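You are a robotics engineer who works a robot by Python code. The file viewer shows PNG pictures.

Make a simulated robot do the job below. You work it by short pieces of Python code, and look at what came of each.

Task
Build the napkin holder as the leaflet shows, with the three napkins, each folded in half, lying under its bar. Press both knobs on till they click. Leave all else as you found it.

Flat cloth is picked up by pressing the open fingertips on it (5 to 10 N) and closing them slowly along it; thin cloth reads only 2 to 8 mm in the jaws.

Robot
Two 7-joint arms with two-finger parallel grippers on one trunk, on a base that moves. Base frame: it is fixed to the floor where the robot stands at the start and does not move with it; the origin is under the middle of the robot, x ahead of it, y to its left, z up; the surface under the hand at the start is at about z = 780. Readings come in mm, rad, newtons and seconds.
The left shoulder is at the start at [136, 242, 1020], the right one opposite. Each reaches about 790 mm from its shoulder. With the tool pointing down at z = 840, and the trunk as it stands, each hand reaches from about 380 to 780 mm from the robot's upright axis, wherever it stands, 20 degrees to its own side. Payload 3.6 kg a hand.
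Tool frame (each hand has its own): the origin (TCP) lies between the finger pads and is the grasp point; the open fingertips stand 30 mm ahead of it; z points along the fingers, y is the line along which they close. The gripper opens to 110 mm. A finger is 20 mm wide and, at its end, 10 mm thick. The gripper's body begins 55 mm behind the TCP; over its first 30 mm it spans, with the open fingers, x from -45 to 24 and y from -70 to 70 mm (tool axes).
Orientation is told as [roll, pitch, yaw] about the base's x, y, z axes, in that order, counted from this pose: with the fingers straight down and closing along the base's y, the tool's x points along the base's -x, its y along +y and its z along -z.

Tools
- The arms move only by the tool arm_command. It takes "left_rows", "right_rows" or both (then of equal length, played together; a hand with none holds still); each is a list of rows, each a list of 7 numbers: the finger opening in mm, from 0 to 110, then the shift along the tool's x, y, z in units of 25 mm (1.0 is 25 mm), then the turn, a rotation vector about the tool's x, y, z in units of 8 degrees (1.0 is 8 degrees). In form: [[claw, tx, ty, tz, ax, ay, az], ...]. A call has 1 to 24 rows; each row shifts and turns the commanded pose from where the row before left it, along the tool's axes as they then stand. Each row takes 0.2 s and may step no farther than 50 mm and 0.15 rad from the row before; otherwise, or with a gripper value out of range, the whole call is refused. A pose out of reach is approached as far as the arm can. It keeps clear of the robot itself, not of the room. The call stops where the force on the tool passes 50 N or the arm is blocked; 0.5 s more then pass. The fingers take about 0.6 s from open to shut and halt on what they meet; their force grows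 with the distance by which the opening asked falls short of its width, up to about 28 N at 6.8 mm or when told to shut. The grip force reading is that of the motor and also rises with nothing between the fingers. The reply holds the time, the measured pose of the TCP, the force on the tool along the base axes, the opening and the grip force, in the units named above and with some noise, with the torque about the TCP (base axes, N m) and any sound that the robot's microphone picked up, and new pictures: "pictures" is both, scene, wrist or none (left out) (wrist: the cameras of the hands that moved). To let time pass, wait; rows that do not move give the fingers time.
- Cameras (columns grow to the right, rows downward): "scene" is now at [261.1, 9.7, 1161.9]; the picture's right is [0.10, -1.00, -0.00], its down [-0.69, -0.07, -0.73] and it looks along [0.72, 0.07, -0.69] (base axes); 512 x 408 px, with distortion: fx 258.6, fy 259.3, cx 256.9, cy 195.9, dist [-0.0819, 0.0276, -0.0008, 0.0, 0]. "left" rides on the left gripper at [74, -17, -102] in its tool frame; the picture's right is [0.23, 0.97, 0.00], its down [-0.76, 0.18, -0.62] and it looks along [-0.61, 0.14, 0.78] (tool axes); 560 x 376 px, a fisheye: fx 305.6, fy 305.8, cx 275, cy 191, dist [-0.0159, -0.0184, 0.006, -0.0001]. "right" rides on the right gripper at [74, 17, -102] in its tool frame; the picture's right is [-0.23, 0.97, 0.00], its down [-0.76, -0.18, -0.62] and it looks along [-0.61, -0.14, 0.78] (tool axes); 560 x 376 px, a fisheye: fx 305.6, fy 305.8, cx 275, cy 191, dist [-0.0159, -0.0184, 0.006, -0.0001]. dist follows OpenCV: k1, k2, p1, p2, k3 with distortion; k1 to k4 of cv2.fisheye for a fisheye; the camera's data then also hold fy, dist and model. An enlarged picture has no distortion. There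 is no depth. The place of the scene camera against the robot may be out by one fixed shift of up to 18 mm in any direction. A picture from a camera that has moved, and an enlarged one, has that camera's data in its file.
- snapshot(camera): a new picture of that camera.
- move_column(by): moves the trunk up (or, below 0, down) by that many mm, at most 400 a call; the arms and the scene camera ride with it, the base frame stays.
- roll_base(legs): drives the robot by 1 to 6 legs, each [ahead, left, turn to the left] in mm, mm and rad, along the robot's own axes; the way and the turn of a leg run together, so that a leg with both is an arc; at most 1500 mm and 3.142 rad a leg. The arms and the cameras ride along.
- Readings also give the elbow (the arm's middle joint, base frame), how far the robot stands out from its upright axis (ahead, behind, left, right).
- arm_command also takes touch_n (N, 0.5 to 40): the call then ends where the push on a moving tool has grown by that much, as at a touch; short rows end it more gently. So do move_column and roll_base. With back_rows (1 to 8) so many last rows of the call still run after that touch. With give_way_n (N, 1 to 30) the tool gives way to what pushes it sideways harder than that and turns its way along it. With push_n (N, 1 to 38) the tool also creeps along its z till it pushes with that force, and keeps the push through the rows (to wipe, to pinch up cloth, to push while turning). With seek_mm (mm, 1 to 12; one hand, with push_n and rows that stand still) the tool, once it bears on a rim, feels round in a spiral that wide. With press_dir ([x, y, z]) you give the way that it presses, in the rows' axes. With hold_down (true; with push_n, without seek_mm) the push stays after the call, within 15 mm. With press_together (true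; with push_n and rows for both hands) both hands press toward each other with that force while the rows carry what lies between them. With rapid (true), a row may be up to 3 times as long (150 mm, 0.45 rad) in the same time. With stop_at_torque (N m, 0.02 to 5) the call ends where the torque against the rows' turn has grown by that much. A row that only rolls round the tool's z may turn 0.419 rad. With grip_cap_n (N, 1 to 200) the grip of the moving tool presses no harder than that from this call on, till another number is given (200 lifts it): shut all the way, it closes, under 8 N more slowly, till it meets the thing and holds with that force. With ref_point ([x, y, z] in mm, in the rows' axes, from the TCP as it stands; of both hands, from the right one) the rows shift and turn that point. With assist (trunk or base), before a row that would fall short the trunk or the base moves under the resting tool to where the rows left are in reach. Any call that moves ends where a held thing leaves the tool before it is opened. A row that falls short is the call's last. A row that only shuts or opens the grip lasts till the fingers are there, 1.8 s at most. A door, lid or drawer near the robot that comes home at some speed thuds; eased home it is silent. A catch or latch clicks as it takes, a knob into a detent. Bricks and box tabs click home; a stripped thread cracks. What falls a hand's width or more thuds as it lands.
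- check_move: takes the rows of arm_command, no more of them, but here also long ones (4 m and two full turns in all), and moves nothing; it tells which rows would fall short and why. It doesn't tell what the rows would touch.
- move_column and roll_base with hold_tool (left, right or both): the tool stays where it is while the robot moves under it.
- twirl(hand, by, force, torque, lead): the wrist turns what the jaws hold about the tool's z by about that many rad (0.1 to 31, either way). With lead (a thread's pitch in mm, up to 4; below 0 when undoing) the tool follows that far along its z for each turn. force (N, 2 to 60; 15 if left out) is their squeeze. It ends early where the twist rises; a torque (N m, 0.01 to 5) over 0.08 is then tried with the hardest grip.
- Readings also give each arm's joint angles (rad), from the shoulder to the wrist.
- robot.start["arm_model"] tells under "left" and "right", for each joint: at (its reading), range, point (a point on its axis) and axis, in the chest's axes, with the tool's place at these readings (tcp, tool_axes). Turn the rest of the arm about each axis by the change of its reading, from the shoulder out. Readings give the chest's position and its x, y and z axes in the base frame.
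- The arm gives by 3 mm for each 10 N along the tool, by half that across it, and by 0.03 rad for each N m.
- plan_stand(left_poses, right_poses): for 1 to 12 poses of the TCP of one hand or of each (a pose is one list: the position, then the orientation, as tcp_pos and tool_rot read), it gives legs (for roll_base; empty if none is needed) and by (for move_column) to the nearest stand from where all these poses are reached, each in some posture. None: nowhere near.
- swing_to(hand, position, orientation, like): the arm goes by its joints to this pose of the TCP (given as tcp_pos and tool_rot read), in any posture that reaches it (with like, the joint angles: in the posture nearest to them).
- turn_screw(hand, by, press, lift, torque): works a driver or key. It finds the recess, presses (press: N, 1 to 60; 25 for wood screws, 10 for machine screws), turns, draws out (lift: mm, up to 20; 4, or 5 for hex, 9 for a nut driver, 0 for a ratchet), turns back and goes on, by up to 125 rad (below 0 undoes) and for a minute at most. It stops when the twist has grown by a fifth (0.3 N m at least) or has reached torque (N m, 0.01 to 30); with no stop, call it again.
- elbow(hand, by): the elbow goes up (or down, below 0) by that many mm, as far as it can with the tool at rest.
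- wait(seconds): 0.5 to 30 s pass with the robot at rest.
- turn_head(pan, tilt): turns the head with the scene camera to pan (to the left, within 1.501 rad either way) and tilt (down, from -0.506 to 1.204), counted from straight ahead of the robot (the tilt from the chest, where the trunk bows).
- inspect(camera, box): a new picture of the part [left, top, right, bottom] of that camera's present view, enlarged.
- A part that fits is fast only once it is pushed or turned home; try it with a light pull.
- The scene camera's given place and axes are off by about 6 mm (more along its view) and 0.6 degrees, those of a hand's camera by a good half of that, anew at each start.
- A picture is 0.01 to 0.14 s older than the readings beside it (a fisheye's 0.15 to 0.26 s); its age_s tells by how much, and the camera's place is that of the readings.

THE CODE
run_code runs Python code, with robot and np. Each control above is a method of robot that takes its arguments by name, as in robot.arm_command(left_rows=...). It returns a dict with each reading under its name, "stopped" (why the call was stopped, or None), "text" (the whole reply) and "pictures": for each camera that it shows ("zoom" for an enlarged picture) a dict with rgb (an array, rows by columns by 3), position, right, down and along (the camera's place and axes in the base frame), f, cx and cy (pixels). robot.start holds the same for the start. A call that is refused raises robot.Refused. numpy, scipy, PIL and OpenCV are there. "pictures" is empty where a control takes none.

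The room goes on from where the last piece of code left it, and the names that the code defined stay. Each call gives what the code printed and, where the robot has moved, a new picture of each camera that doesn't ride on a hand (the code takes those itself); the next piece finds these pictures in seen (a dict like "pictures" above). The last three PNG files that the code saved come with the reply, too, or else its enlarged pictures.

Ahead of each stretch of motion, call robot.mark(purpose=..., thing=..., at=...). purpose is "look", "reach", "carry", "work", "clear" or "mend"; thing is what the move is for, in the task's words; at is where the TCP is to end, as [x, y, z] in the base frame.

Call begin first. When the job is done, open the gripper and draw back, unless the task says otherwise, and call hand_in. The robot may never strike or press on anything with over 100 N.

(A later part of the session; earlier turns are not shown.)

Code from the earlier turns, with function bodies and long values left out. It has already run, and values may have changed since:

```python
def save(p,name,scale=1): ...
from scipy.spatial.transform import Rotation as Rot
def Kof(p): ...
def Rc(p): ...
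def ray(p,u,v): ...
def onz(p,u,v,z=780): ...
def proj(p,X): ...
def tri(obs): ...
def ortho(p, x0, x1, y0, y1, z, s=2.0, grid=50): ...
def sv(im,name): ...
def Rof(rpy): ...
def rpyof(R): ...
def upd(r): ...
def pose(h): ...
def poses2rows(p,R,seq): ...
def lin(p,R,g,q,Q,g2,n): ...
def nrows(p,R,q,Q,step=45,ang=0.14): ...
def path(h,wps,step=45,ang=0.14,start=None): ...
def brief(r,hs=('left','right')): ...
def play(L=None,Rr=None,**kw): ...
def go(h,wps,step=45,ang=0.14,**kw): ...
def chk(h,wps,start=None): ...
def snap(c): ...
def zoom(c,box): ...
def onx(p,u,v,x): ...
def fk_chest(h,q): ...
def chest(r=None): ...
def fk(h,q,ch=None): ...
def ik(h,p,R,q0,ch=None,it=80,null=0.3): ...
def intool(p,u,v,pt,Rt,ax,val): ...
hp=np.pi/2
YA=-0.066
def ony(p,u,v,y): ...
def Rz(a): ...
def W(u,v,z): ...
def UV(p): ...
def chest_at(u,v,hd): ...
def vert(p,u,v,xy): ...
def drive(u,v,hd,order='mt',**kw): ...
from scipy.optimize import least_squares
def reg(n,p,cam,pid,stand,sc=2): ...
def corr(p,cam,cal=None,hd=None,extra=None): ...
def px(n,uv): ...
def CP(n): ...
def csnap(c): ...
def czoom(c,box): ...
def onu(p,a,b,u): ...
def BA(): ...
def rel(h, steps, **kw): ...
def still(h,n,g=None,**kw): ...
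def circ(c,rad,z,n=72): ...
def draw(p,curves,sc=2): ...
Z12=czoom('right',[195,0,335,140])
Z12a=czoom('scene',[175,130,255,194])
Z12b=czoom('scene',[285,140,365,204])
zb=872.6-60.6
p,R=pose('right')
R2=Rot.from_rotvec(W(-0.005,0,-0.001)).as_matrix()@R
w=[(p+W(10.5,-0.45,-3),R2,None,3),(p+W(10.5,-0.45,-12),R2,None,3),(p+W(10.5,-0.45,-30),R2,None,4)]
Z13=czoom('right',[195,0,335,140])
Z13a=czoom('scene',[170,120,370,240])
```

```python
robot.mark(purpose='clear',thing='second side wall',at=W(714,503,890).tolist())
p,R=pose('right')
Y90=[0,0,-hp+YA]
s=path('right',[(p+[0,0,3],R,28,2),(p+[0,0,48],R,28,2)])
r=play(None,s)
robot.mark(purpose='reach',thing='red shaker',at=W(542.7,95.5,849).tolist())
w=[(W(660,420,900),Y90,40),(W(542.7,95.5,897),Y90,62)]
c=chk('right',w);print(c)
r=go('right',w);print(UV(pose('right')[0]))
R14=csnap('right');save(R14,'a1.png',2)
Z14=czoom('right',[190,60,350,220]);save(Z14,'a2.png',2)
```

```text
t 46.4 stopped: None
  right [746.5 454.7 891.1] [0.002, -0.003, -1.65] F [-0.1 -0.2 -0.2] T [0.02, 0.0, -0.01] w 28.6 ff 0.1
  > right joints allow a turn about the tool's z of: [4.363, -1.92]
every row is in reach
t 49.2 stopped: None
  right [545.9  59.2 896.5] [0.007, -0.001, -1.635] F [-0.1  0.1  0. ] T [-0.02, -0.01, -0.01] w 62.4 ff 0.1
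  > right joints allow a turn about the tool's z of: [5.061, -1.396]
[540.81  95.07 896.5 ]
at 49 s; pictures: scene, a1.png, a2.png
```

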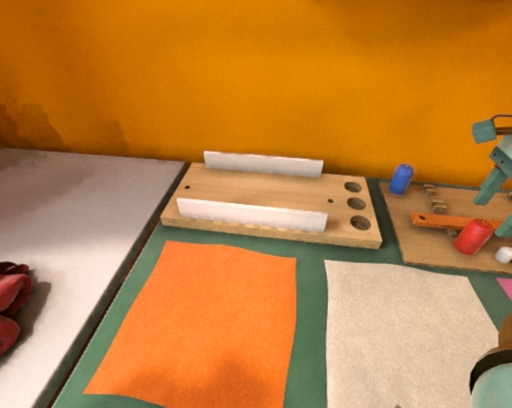

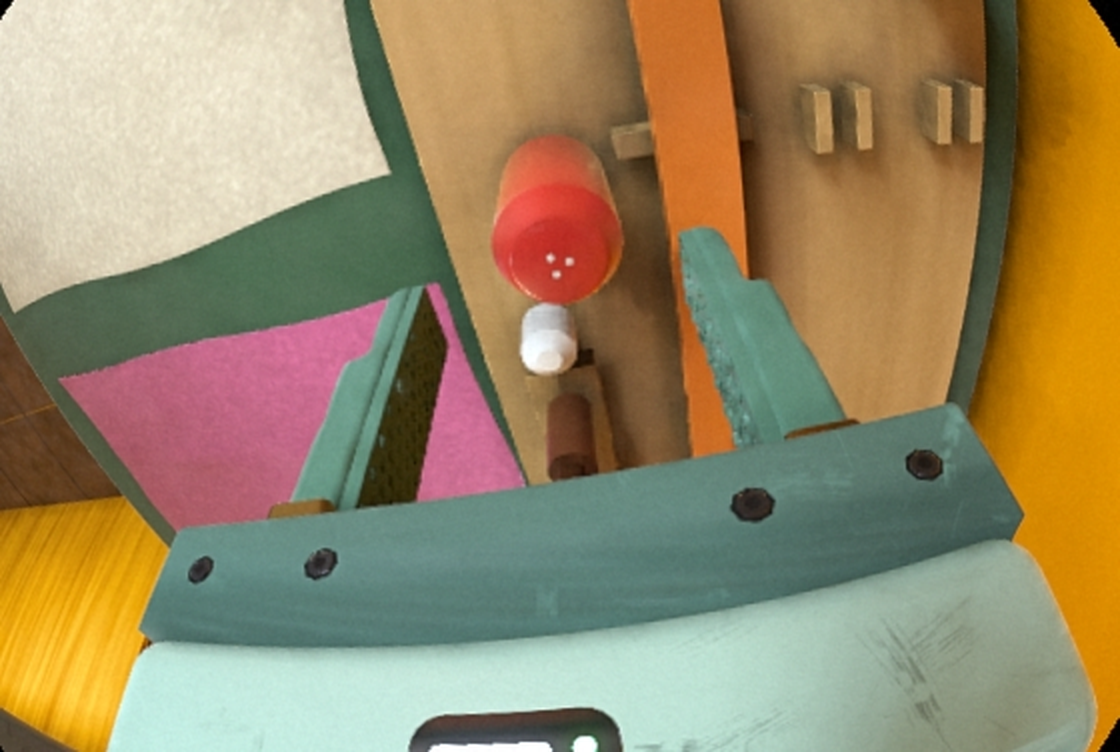

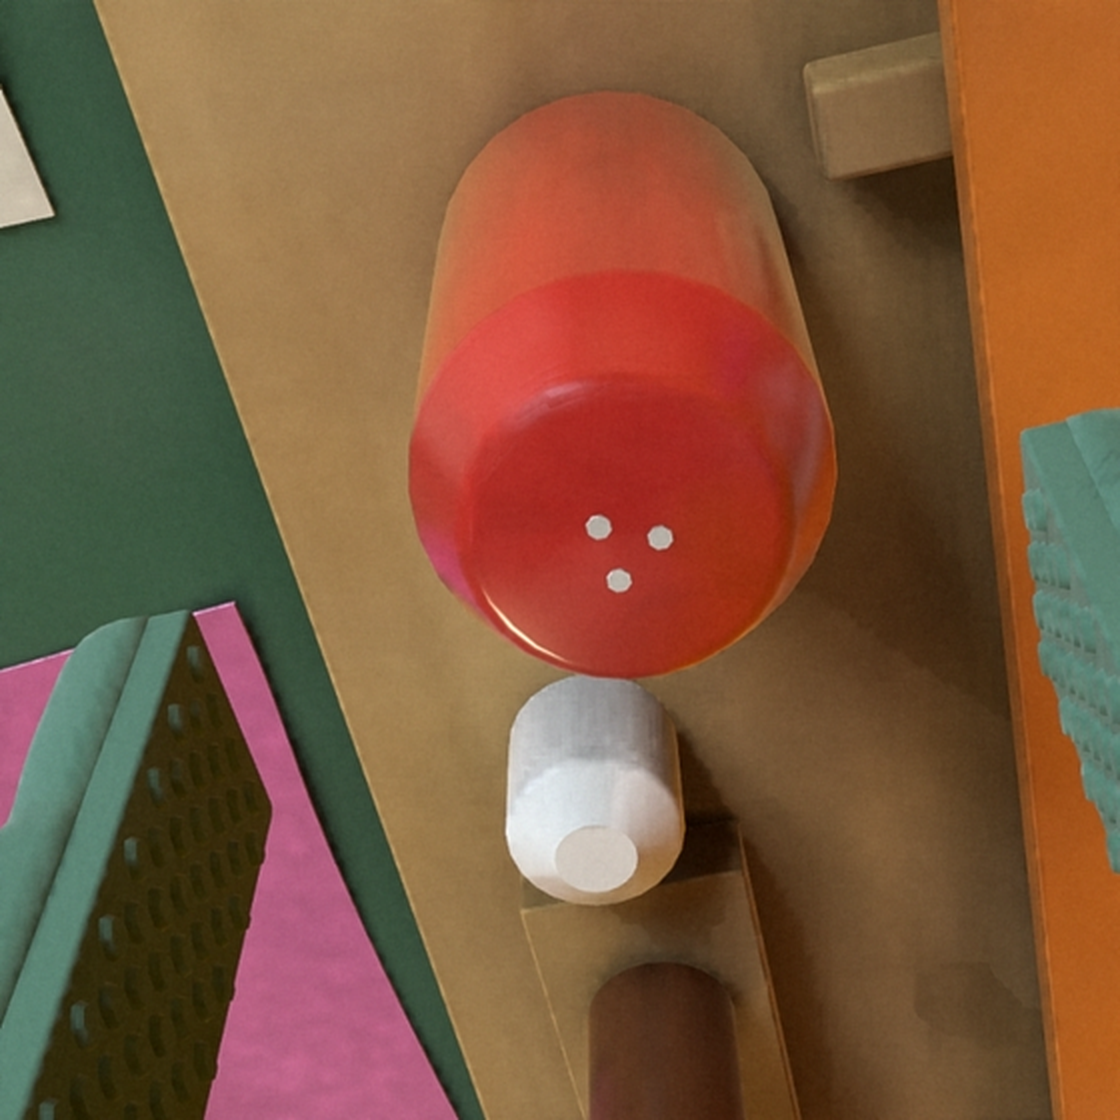

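```python
def P2(p,a,b,z): return onz(p,a/2-.25,b/2-.25,z)
c=P2(Z14,(598+660+619)/3,(527+537+580)/3,851.4);print(UV(c))
k=P2(Z14,596,858,808.4);print('k1',UV(k))
cur=[(circ(c,18.5,783.7),(0,255,0)),(circ(c,18.5,840),(0,255,255)),(circ(k,11,783.7,40),(0,255,0)),(circ(k,11,802,40),(0,0,255))]
sv(draw(Z14,cur,2),'a1.png')
```

```text
[542.12  94.96 851.4 ]
k1 [525.66  33.24 808.4 ]
at 49 s; pictures: a1.png
```

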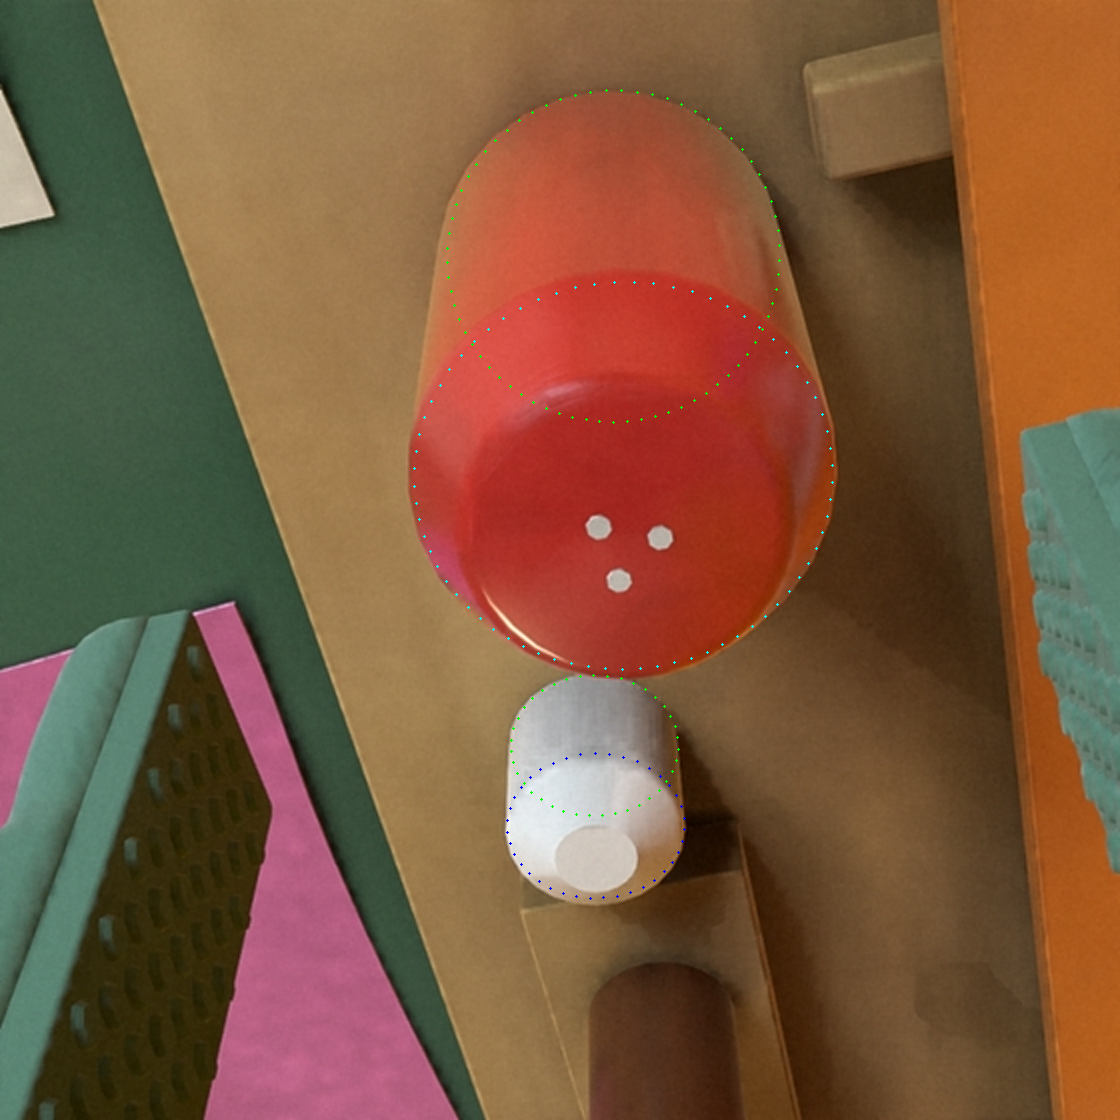

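```python
r=go('right',[(W(542.1,95,847),Y90,54,3),(None,None,0,1)],grip_cap_n=20)
print(UV(pose('right')[0]))
ZG=czoom('right',[190,60,370,260]);save(ZG,'a3.png',1)
Y45=[0,0,-np.pi/4+YA]
if 33<r['right_grip_width']<41:
    p,R=pose('right')
    w=[(p+[0,0,36],R,0,2),(W(670,280,888),Y45),(W(681.5,290.5,873),Y45,0,2)]
    c=chk('right',w+[(W(681.5,290.5,848),Y45)]);print(c)
    if 'short' not in c:
        robot.mark(purpose='carry',thing='red shaker',at=W(681.5,290.5,849).tolist())
        r=go('right',w);print(UV(pose('right')[0]),r['right_joint angles'])
        Z15=czoom('right',[190,60,370,260]);save(Z15,'a1.png',2)
        Z15s=czoom('scene',[315,150,395,214]);save(Z15s,'a2.png',2)
```

```text
t 51.5 stopped: None
  right [547.6  59.3 846.9] [-0.007, 0.001, -1.635] F [ 0.2 -0.1  0.6] T [0.0, -0.04, 0.0] w 36.7 ff 16.4
  > right joints allow a turn about the tool's z of: [5.061, -1.571]
[542.5   95.29 846.9 ]
every row is in reach
t 54.0 stopped: None
  right [700.1 244.4 872.9] [0.002, -0.007, -0.853] F [-0.2  0.1 -1. ] T [-0.02, -0.02, 0.0] w 36.7 ff 16.8
  > right joints allow a turn about the tool's z of: [5.061, -0.873]
[682.46 290.04 872.9 ] [1.93, 1.485, -1.468, 1.756, -2.267, 2.1, -2.042]
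at 54 s; pictures: scene, a3.png, a1.png, a2.png
```

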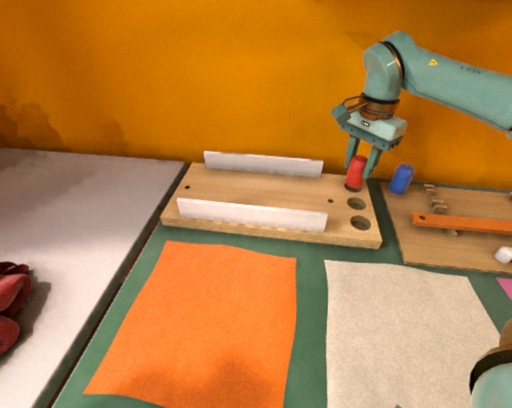

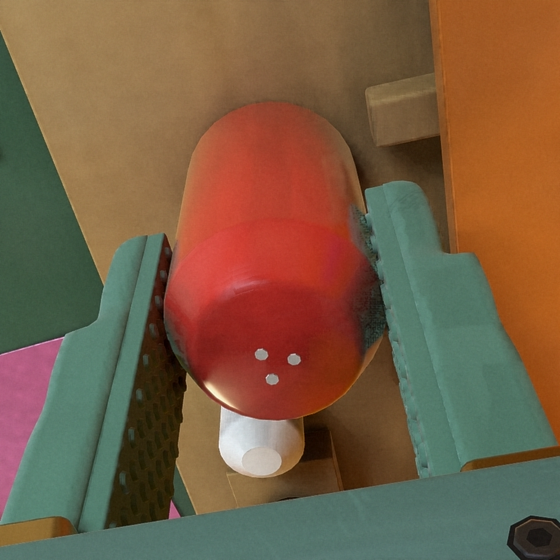

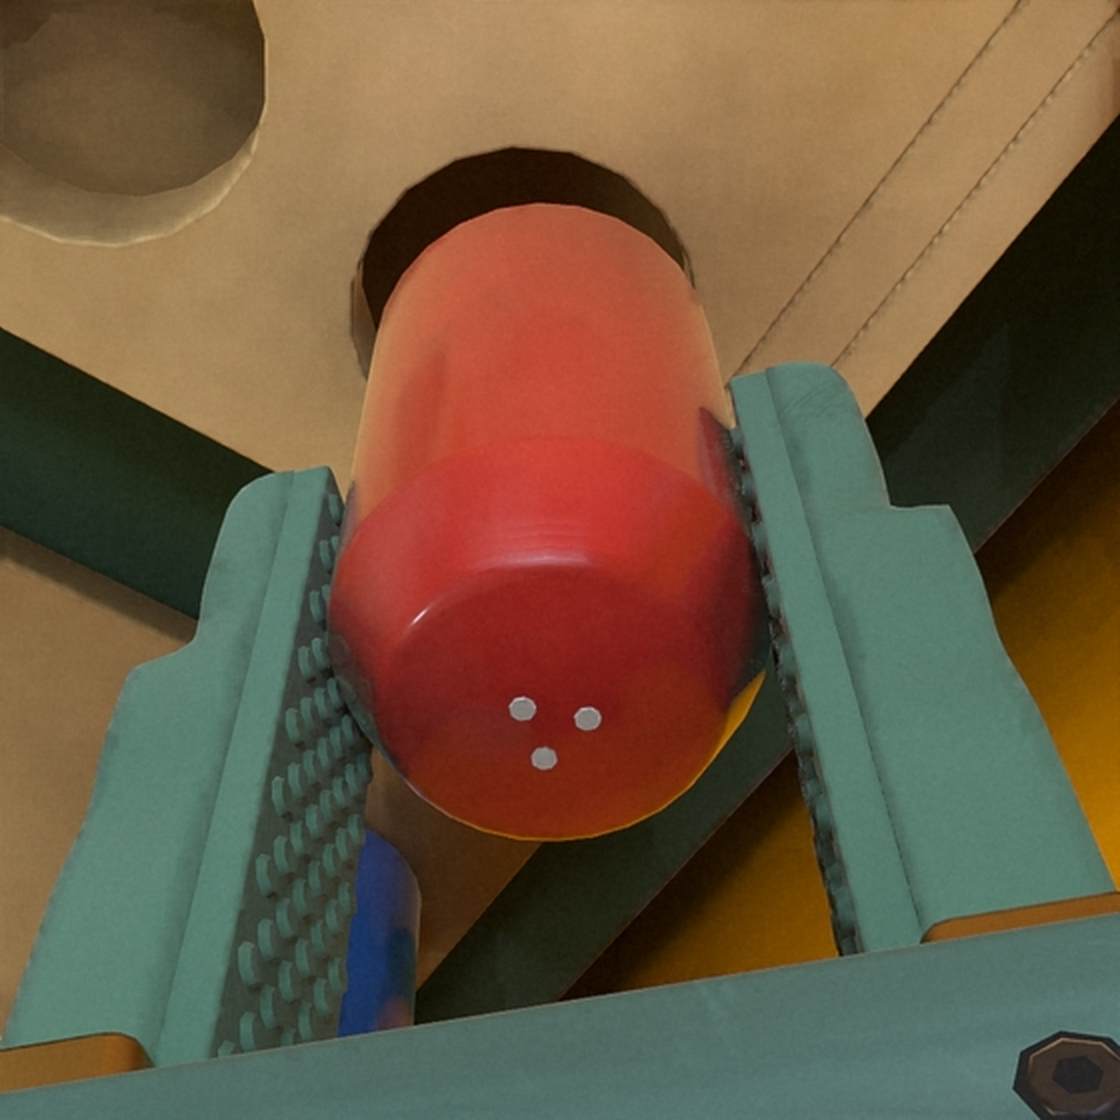

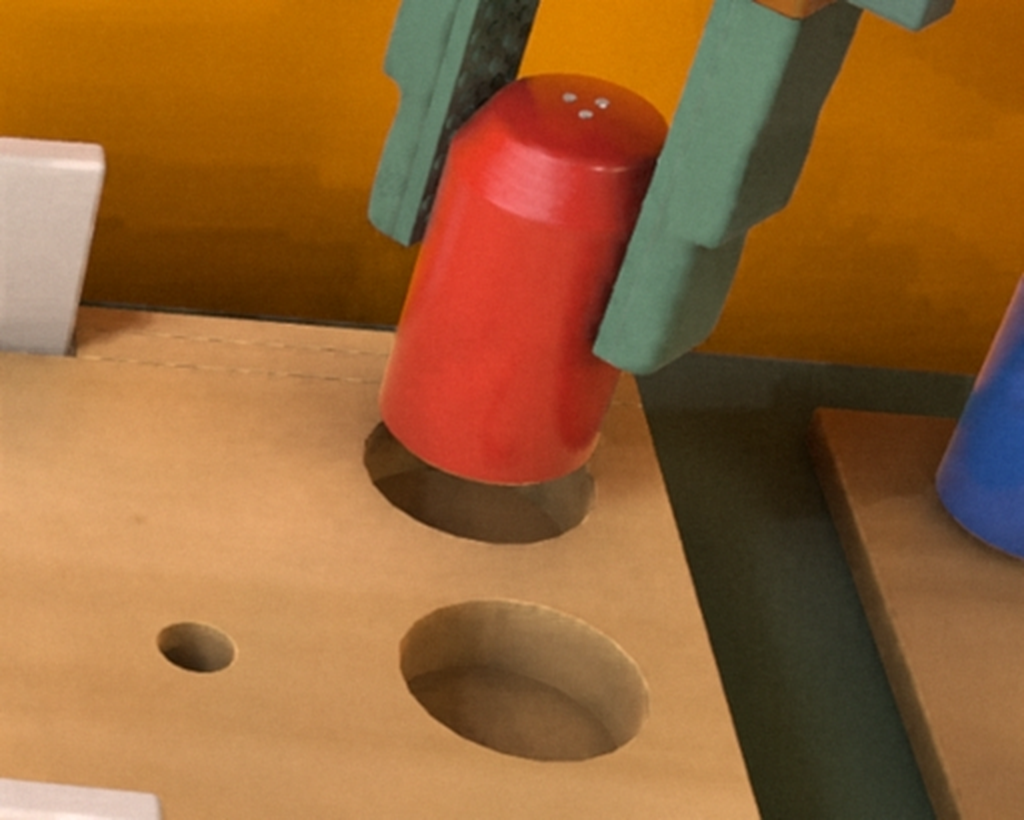

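```python
def cfit(p,pts,z,rad=None):
    X=np.array([UV(P2(p,a,b,z))[:2] for a,b in pts])
    A=np.c_[2*X,np.ones(len(X))];s=np.linalg.lstsq(A,(X**2).sum(1),rcond=None)[0];c=s[:2];rr=np.sqrt(s[2]+c@c)
    if rad is not None: c=least_squares(lambda c:np.linalg.norm(X-c,axis=1)-rad,c).x
    return c,rr
ph=[(352,300),(365,235),(405,188),(460,157),(515,147),(575,152),(625,175),(670,220),(692,270)]
sh=[(385,305),(410,262),(445,228),(490,208),(540,203),(590,210),(635,230),(675,262),(698,295)]
ps=[(364,455),(375,485),(410,517),(455,537),(505,544),(550,539),(582,520),(595,490)]
ss=[(381,415),(400,445),(440,470),(480,482),(520,485),(560,477),(590,457)]
A=cfit(Z15,ph,801.3,20.2);B=cfit(Z15s,ps,801.3,20.2);print(A,B)
for z in (808,810,812,814):
    a=cfit(Z15,sh,z,19);b=cfit(Z15s,ss,z,19);print(z,A[0]-a[0],a[1],B[0]-b[0],b[1])
```

```text
(array([680.58, 290.26]), np.float64(20.3184438060243)) (array([680.64, 293.53]), np.float64(20.115898668521165))
808 [-3.12  1.19] 19.399076239479054 [-7.28  0.7 ] 18.817756169946247
810 [-2.76  0.65] 19.1678400262011 [-4.69 -0.13] 18.712172303489037
812 [-2.39  0.11] 18.936603812952615 [-2.1  -0.97] 18.60658843701701
814 [-2.03 -0.43] 18.70536759965067 [ 0.48 -1.8 ] 18.501004570545643
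at 54 s; pictures: none, as the robot has not moved
```

```python
r=rel('right',[(-2.4,-0.3,-5,0,None,2),(0,0,-8,0,None,2),(0,0,-17,0,None,4)],touch_n=5)
Z16=czoom('right',[190,60,370,260]);save(Z16,'a1.png',1)
Z16s=czoom('scene',[315,150,395,214]);save(Z16s,'a2.png',1)
```

```text
t 56.2 stopped: stopped in row 8 (right hand): the force on the tool changed by as much as was asked; the commanded pose now lies on the row's line, as far along as the tool got
  right [698.3 244.1 848.9] [0.002, -0.007, -0.853] F [-0.3  0.2 -0.8] T [-0.03, -0.04, -0.01] w 36.7 ff 16.7
  > right joints allow a turn about the tool's z of: [4.887, -1.047]
  > stopped in row 8 (right hand): the force on the tool changed by as much as was asked; the commanded pose now lies on the row's line, as far along as the tool got
  uv [680.68 289.62 848.9 ]
at 56 s; pictures: scene, a1.png, a2.png
```

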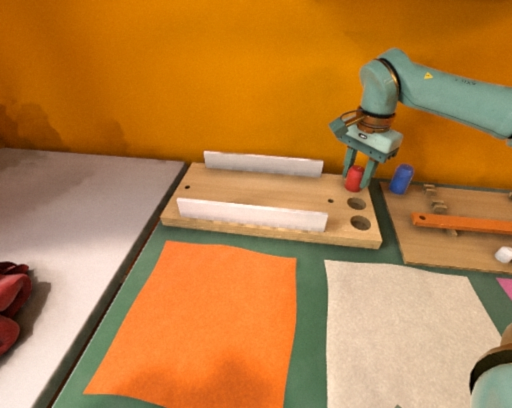

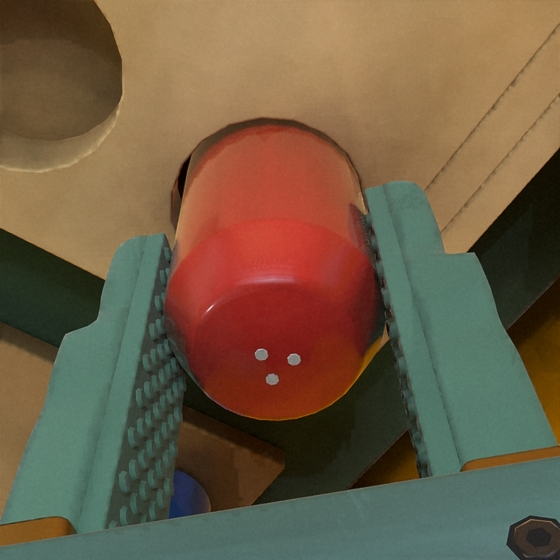

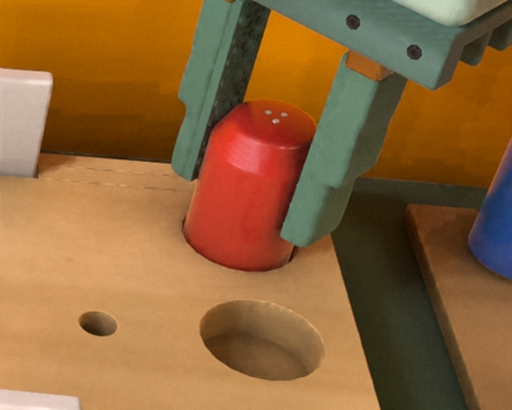

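```python
robot.mark(purpose='clear',thing='red shaker',at=W(680,290,900).tolist())
p,R=pose('right')
r=go('right',[(p,R,52,2),(p+[0,0,48],R,56,2)])
robot.mark(purpose='reach',thing='black shaker',at=W(528,-122,847).tolist())
w=[(W(640,170,903),[0,0,-1.1+YA],62),(W(560,-40,903),Y90,62),(W(528,-122,897),Y90,62)]
c=chk('right',w+[(W(528,-122,847),Y90,62)]);print(c)
if 'short' not in c:
    r=go('right',w);print(UV(pose('right')[0]),r['right_joint angles'])
    R17=csnap('right');save(R17,'a1.png',2)
    Z17=czoom('right',[190,60,350,220]);save(Z17,'a2.png',2)
```

```text
t 57.9 stopped: None
  right [698.  244.3 896.8] [0.002, -0.005, -0.854] F [ 0.   0.1 -0.2] T [-0.01, 0.01, -0.01] w 55.9 ff 0.0
  > right joints allow a turn about the tool's z of: [5.061, -0.873]
every row is in reach
t 60.4 stopped: None
  right [ 517.5 -157.1  896.6] [-0.005, 0.005, -1.634] F [0.4 0.2 0. ] T [-0.02, 0.06, 0.0] w 62.9 ff 0.0
  > right joints allow a turn about the tool's z of: [5.76, -0.698]
[ 526.73 -122.63  896.6 ] [1.888, 2.445, -1.367, 1.583, -2.34, 2.217, -2.461]
at 60 s; pictures: scene, a1.png, a2.png
```

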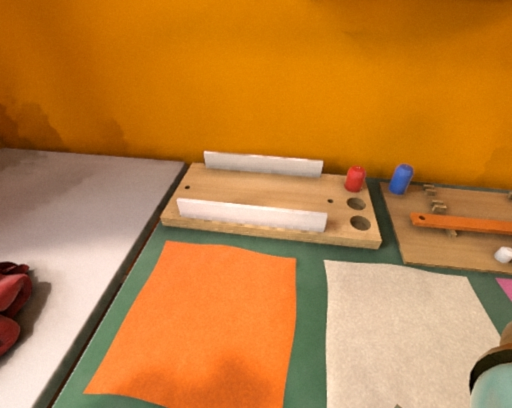

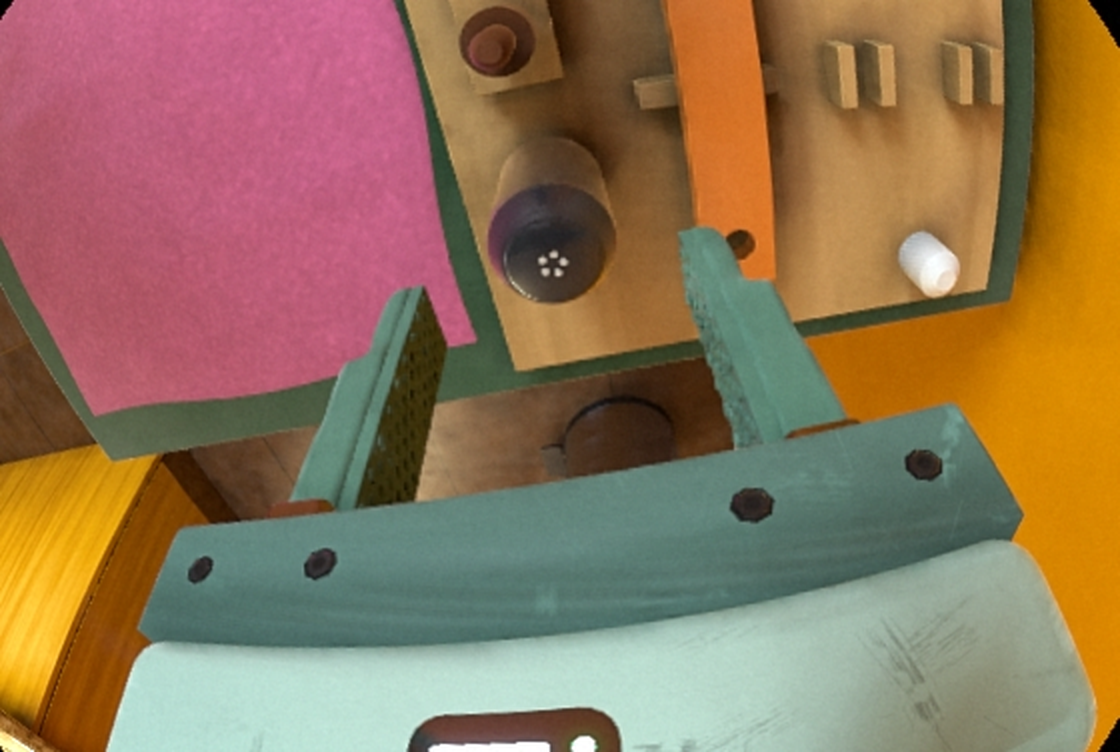

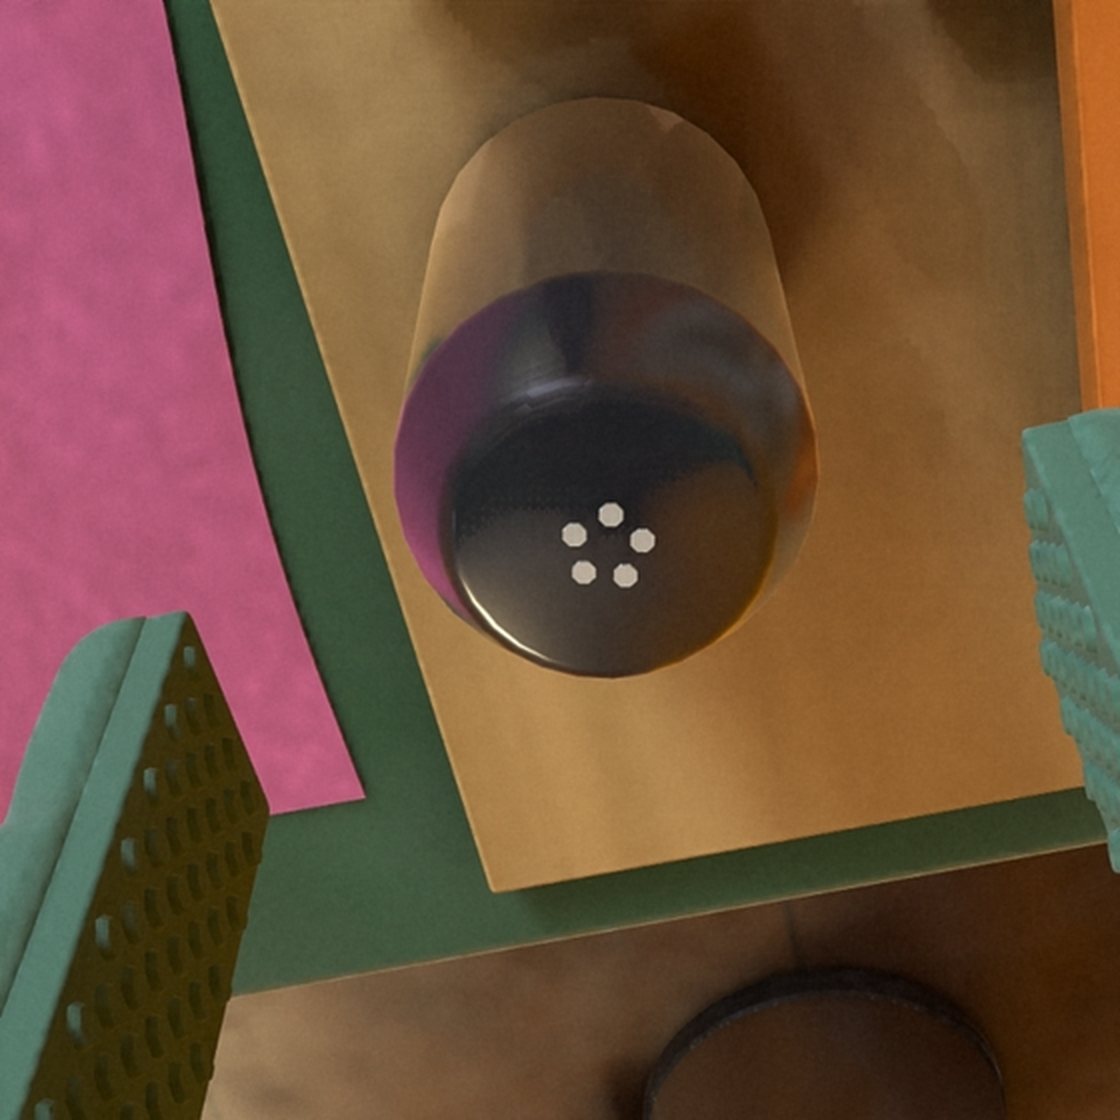

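```python
c=P2(Z17,607.4,547.6,851.4);print(UV(c),'knob2',UV(P2(R17,940,279,808.4)),'post2',UV(P2(R17,487,48,858.5)),'barR',UV(P2(R17,740,245,803.4)))
K2=UV(P2(R17,940,279,808.4))
r=go('right',[([c[0],c[1],847],Y90,54,3),(None,None,0,1)],grip_cap_n=20)
print(UV(pose('right')[0]))
if 33<r['right_grip_width']<41:
    p,R=pose('right')
    w=[(p+[0,0,30],R,0,1),(W(595,-95,888),Y90),(W(625,100,888),[0,0,-1.1+YA]),(W(625,270,886),Y45),(W(624.3,290.2,873),Y45,0,2)]
    c=chk('right',w+[(W(624,290,848),Y45)]);print(c)
    if 'short' not in c:
        robot.mark(purpose='carry',thing='black shaker',at=W(624.3,290.2,849).tolist())
        r=go('right',w);print(UV(pose('right')[0]),r['right_joint angles'])
        Z18=czoom('right',[190,60,370,260]);save(Z18,'a1.png',2)
        Z18s=czoom('scene',[315,160,395,224]);save(Z18s,'a2.png',2)
```

```text
[ 526.04 -122.39  851.4 ] knob2 [ 675.68 -176.89  808.4 ] post2 [524.73 -60.53 858.5 ] barR [ 588.87 -151.44  803.4 ]
t 62.2 stopped: None
  right [ 517.6 -157.1  847.8] [0.004, -0.003, -1.641] F [ 0.7 -0.4  1. ] T [0.02, -0.03, -0.02] w 37.0 ff 18.4
  > right joints allow a turn about the tool's z of: [5.585, -0.698]
[ 526.83 -122.62  847.8 ]
every row is in reach
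t 65.5 stopped: None
  right [641.9 248.3 872.1] [-0.004, 0.003, -0.854] F [-0.3  0.  -1. ] T [0.01, -0.03, -0.01] w 37.0 ff 18.0
  > right joints allow a turn about the tool's z of: [4.887, -1.047]
[624.13 290.09 872.1 ] [1.93, 1.587, -1.459, 2.005, -2.224, 2.098, -1.888]
at 65 s; pictures: scene, a1.png, a2.png
```

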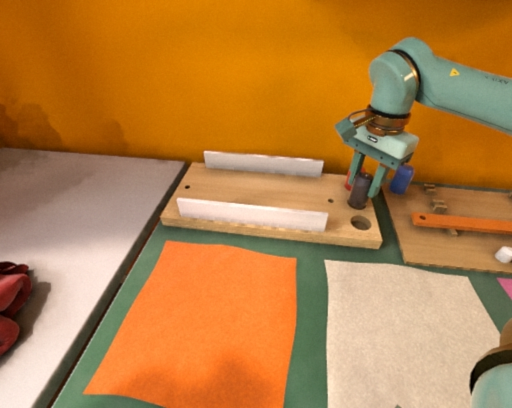

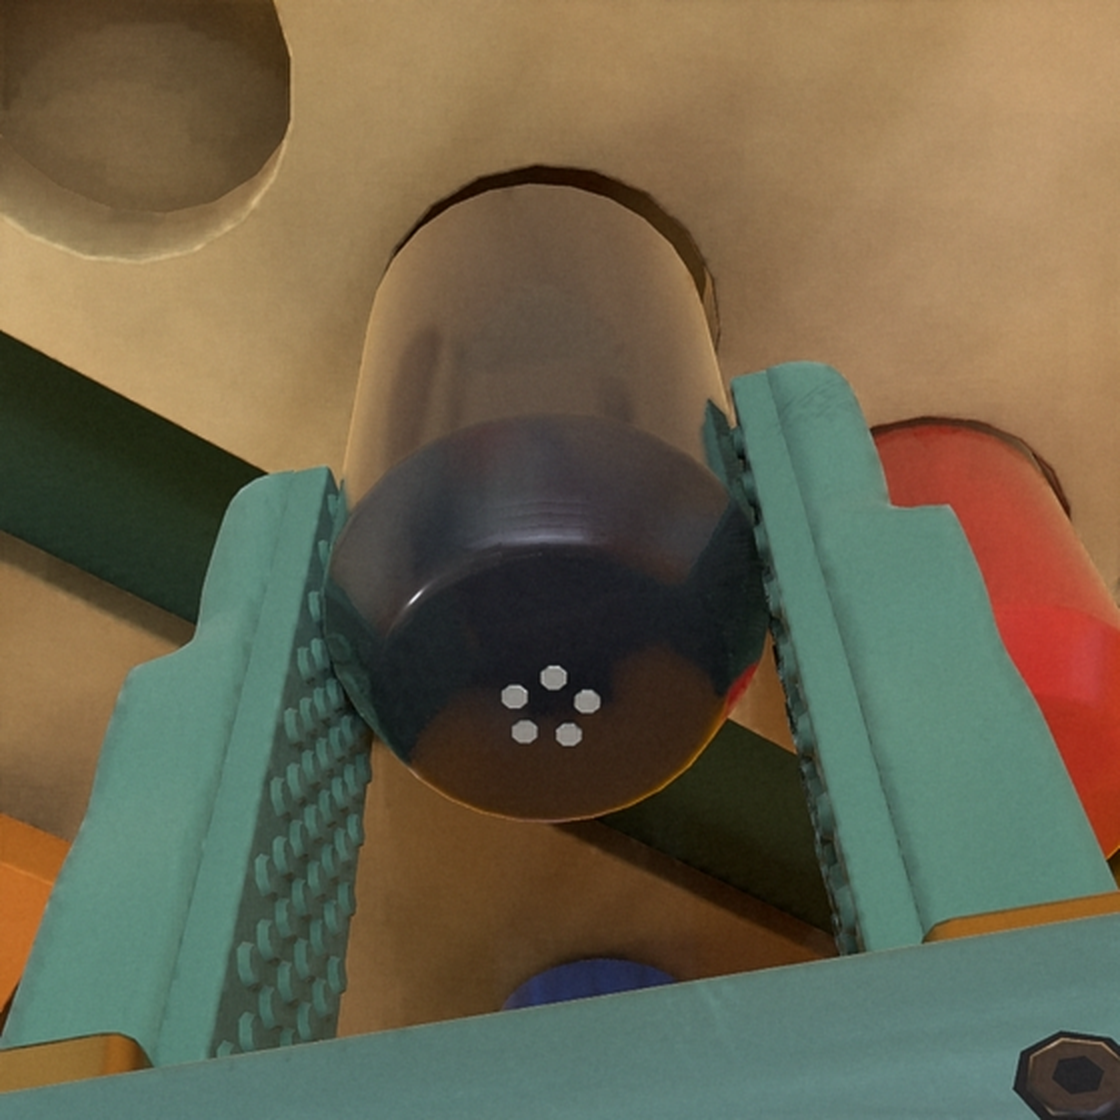

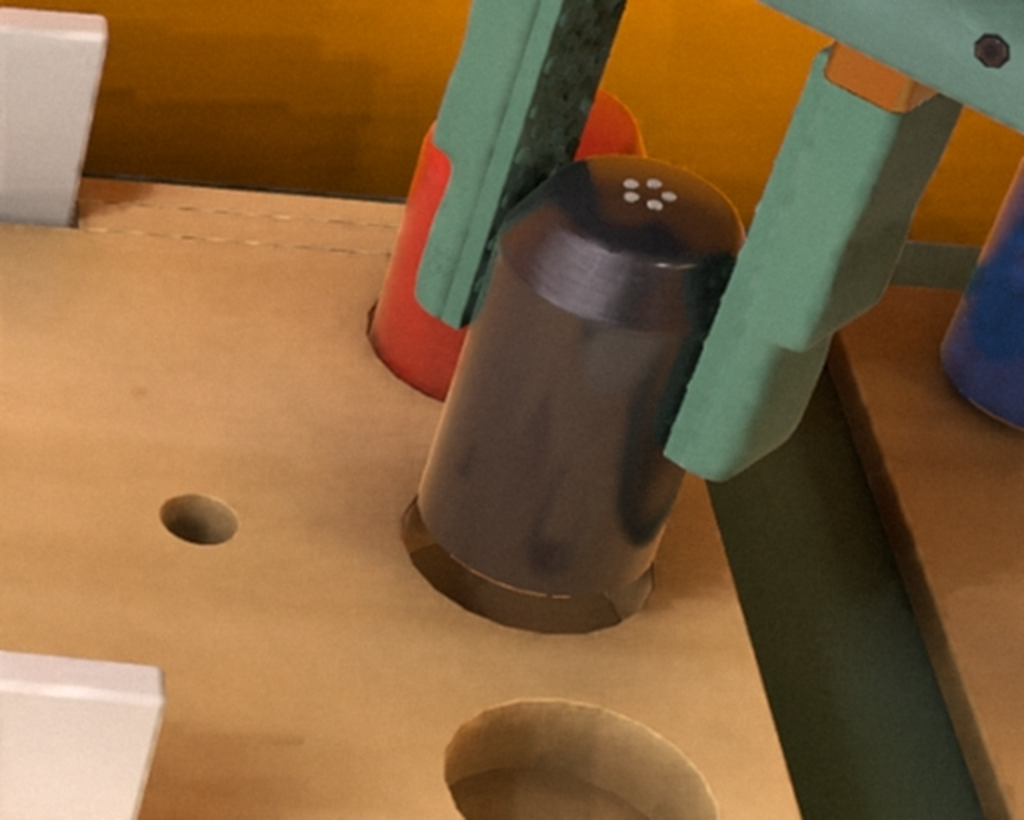

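```python
def solve2(H,ph,sh,S,ps,ss,zr,R1,R2,zs):
    A=cfit(H,ph,zr,R1);B=cfit(S,ps,zr,R1);best=None
    for z in zs:
        a=A[0]-cfit(H,sh,z,R2)[0];b=B[0]-cfit(S,ss,z,R2)[0];e=np.linalg.norm(a-b)
        if best is None or e<best[0]: best=(e,z,a,b)
    print('target',A,B,'err,z,hand,scene',best);return best
bst=solve2(Z18,[(396,248),(432,205),(485,175),(540,165),(600,173),(650,195),(695,240),(718,295),(720,335)],[(378,290),(402,248),(440,210),(490,188),(540,183),(590,191),(635,212),(675,246),(700,290)],
 Z18s,[(401,530),(412,562),(450,600),(500,623),(555,633),(605,629),(642,606),(654,575)],[(417,505),(432,540),(470,570),(515,589),(555,596),(600,595),(635,581)],801.3,20.2,19,np.arange(805,815,.25))
d=0.6*bst[2]+0.4*bst[3]
if bst[0]<1.5 and np.abs(d).max()<4:
    r=rel('right',[(d[0],d[1],-4,0,None,2),(0,0,-8,0,None,2),(0,0,-17,0,None,4)],touch_n=5)
    save(czoom('right',[190,60,370,260]),'a1.png',1);save(czoom('scene',[315,160,395,224]),'a2.png',1)
```

```text
target (array([624.57, 290.41]), np.float64(20.381602105660743)) (array([624.86, 293.97]), np.float64(20.412848949486726)) err,z,hand,scene (np.float64(0.12627349858092066), np.float64(810.0), array([ 2.04, -1.17]), array([ 1.93, -1.1 ]))
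t 67.7 stopped: stopped in row 8 (right hand): the force on the tool changed by as much as was asked; the commanded pose now lies on the row's line, as far along as the tool got
  right [643.6 247.8 849.5] [-0.002, 0.004, -0.851] F [-0.2  0.1 -0.7] T [-0.02, -0.02, -0.01] w 37.0 ff 18.8
  > right joints allow a turn about the tool's z of: [4.712, -1.047]
  > stopped in row 8 (right hand): the force on the tool changed by as much as was asked; the commanded pose now lies on the row's line, as far along as the tool got
  uv [625.86 289.71 849.5 ]
at 68 s; pictures: scene, a1.png, a2.png
```

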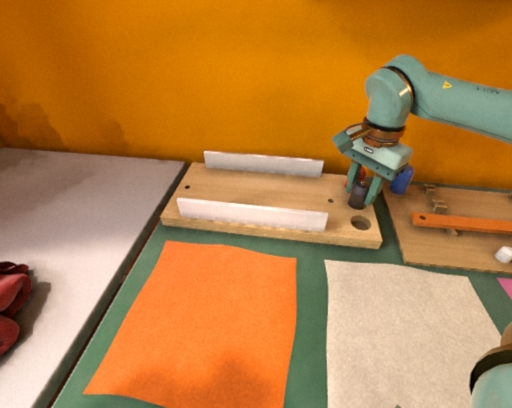

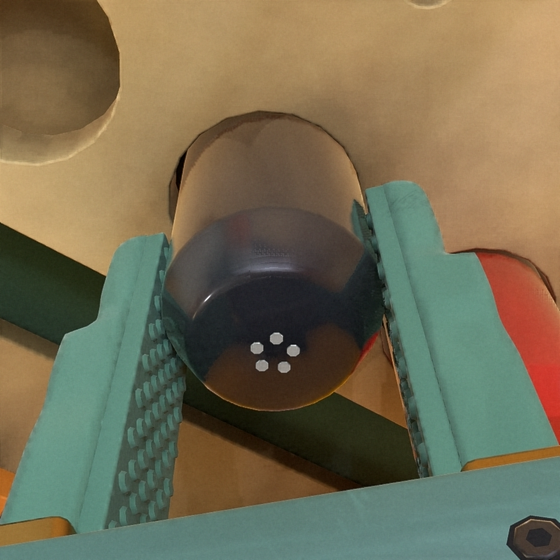

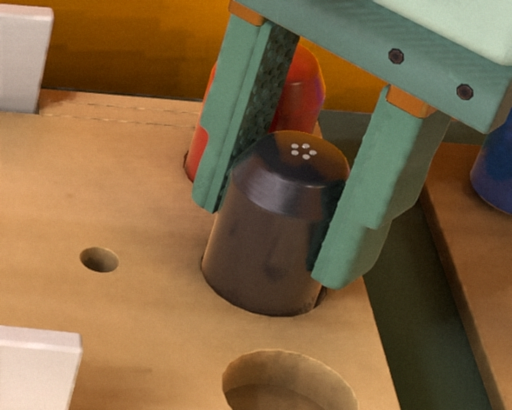

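```python
robot.mark(purpose='clear',thing='black shaker',at=W(625,290,900).tolist())
p,R=pose('right')
r=go('right',[(p,R,48,2),(p+[0,0,48],R,52,2)])
robot.mark(purpose='reach',thing='blue shaker',at=W(705,179.5,847).tolist())
w=[(W(705,179.5,895),Y45,58)]
c=chk('right',w+[(W(705,179.5,847),Y45,58)]);print(c)
if 'short' not in c:
    r=go('right',w);print(UV(pose('right')[0]),r['right_joint angles'])
    Z19=czoom('right',[190,60,350,220]);save(Z19,'a2.png',2)
```

```text
t 69.1 stopped: None
  right [643.  247.7 898.1] [-0.002, 0.003, -0.853] F [-0.1  0.1  0. ] T [-0.02, -0.01, -0.02] w 51.8 ff 0.1
  > right joints allow a turn about the tool's z of: [4.887, -1.047]
every row is in reach
t 70.5 stopped: None
  right [715.7 132.4 895. ] [0.002, -0.002, -0.852] F [ 0.   0.1 -0.2] T [-0.01, 0.01, -0.01] w 57.8 ff 0.0
  > right joints allow a turn about the tool's z of: [5.411, -0.524]
[705.41 179.31 895.  ] [1.852, 1.669, -1.321, 1.614, -2.34, 2.208, -2.431]
at 71 s; pictures: scene, a2.png
```

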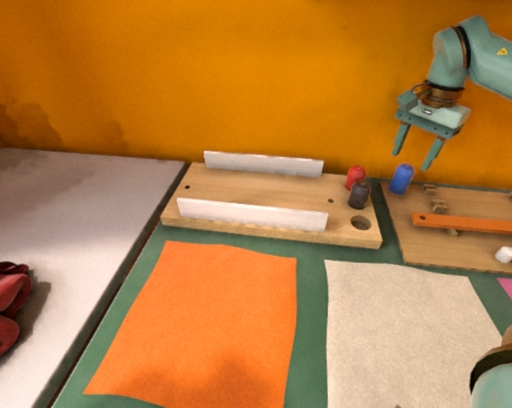

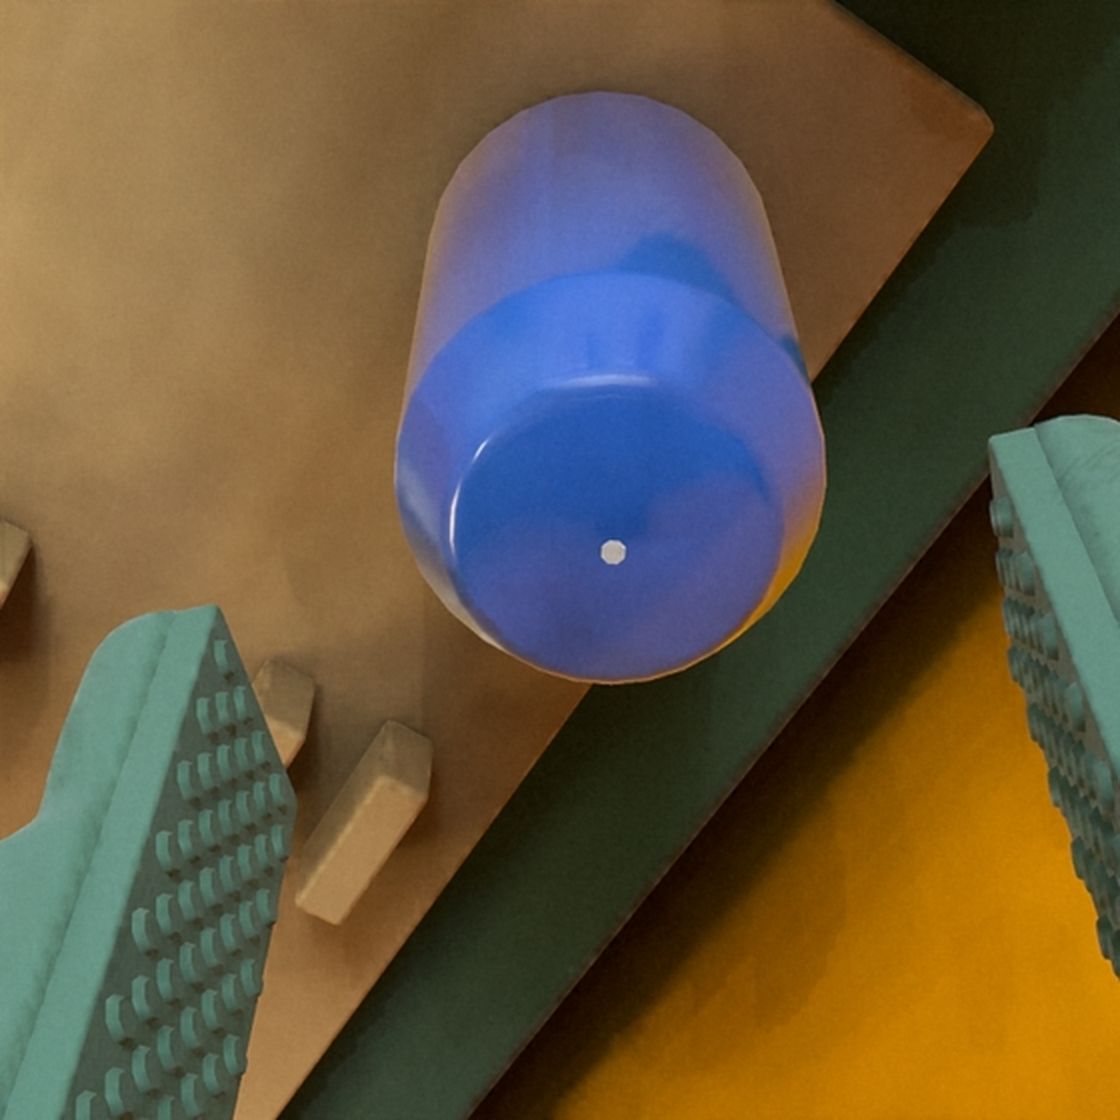

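```python
c=P2(Z19,613,552,851.4);print(UV(c))
r=go('right',[([c[0],c[1],847],Y45,54,3),(None,None,0,1)],grip_cap_n=20)
print(UV(pose('right')[0]))
if 33<r['right_grip_width']<41:
    p,R=pose('right')
    w=[(p+[0,0,34],R,0,1),(W(590,215,888),Y45),(W(568,270,886),Y45),(W(569.3,290.2,873),Y45,0,2)]
    c=chk('right',w+[(W(569,290,848),Y45)]);print(c)
    if 'short' not in c:
        robot.mark(purpose='carry',thing='blue shaker',at=W(569.3,290.2,849).tolist())
        r=go('right',w);print(UV(pose('right')[0]),r['right_joint angles'])
        Z20=czoom('right',[190,60,370,260]);save(Z20,'a1.png',2)
        Z20s=czoom('scene',[320,175,400,239]);save(Z20s,'a2.png',2)
```

```text
[705.53 179.28 851.4 ]
t 72.4 stopped: None
  right [716.9 132.7 846.7] [-0.002, -0.003, -0.852] F [-0.1  0.1  0.1] T [-0.01, -0.01, -0.01] w 37.0 ff 19.2
  > right joints allow a turn about the tool's z of: [5.236, -0.698]
[706.59 179.69 846.7 ]
every row is in reach
t 74.4 stopped: None
  right [586.  251.5 873.6] [0.002, 0.003, -0.845] F [-0.1  0.  -1. ] T [0.0, 0.0, -0.01] w 37.0 ff 19.8
  > right joints allow a turn about the tool's z of: [4.712, -1.222]
[568.14 289.6  873.6 ] [1.925, 1.667, -1.431, 2.232, -2.185, 2.094, -1.745]
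at 74 s; pictures: scene, a1.png, a2.png
```

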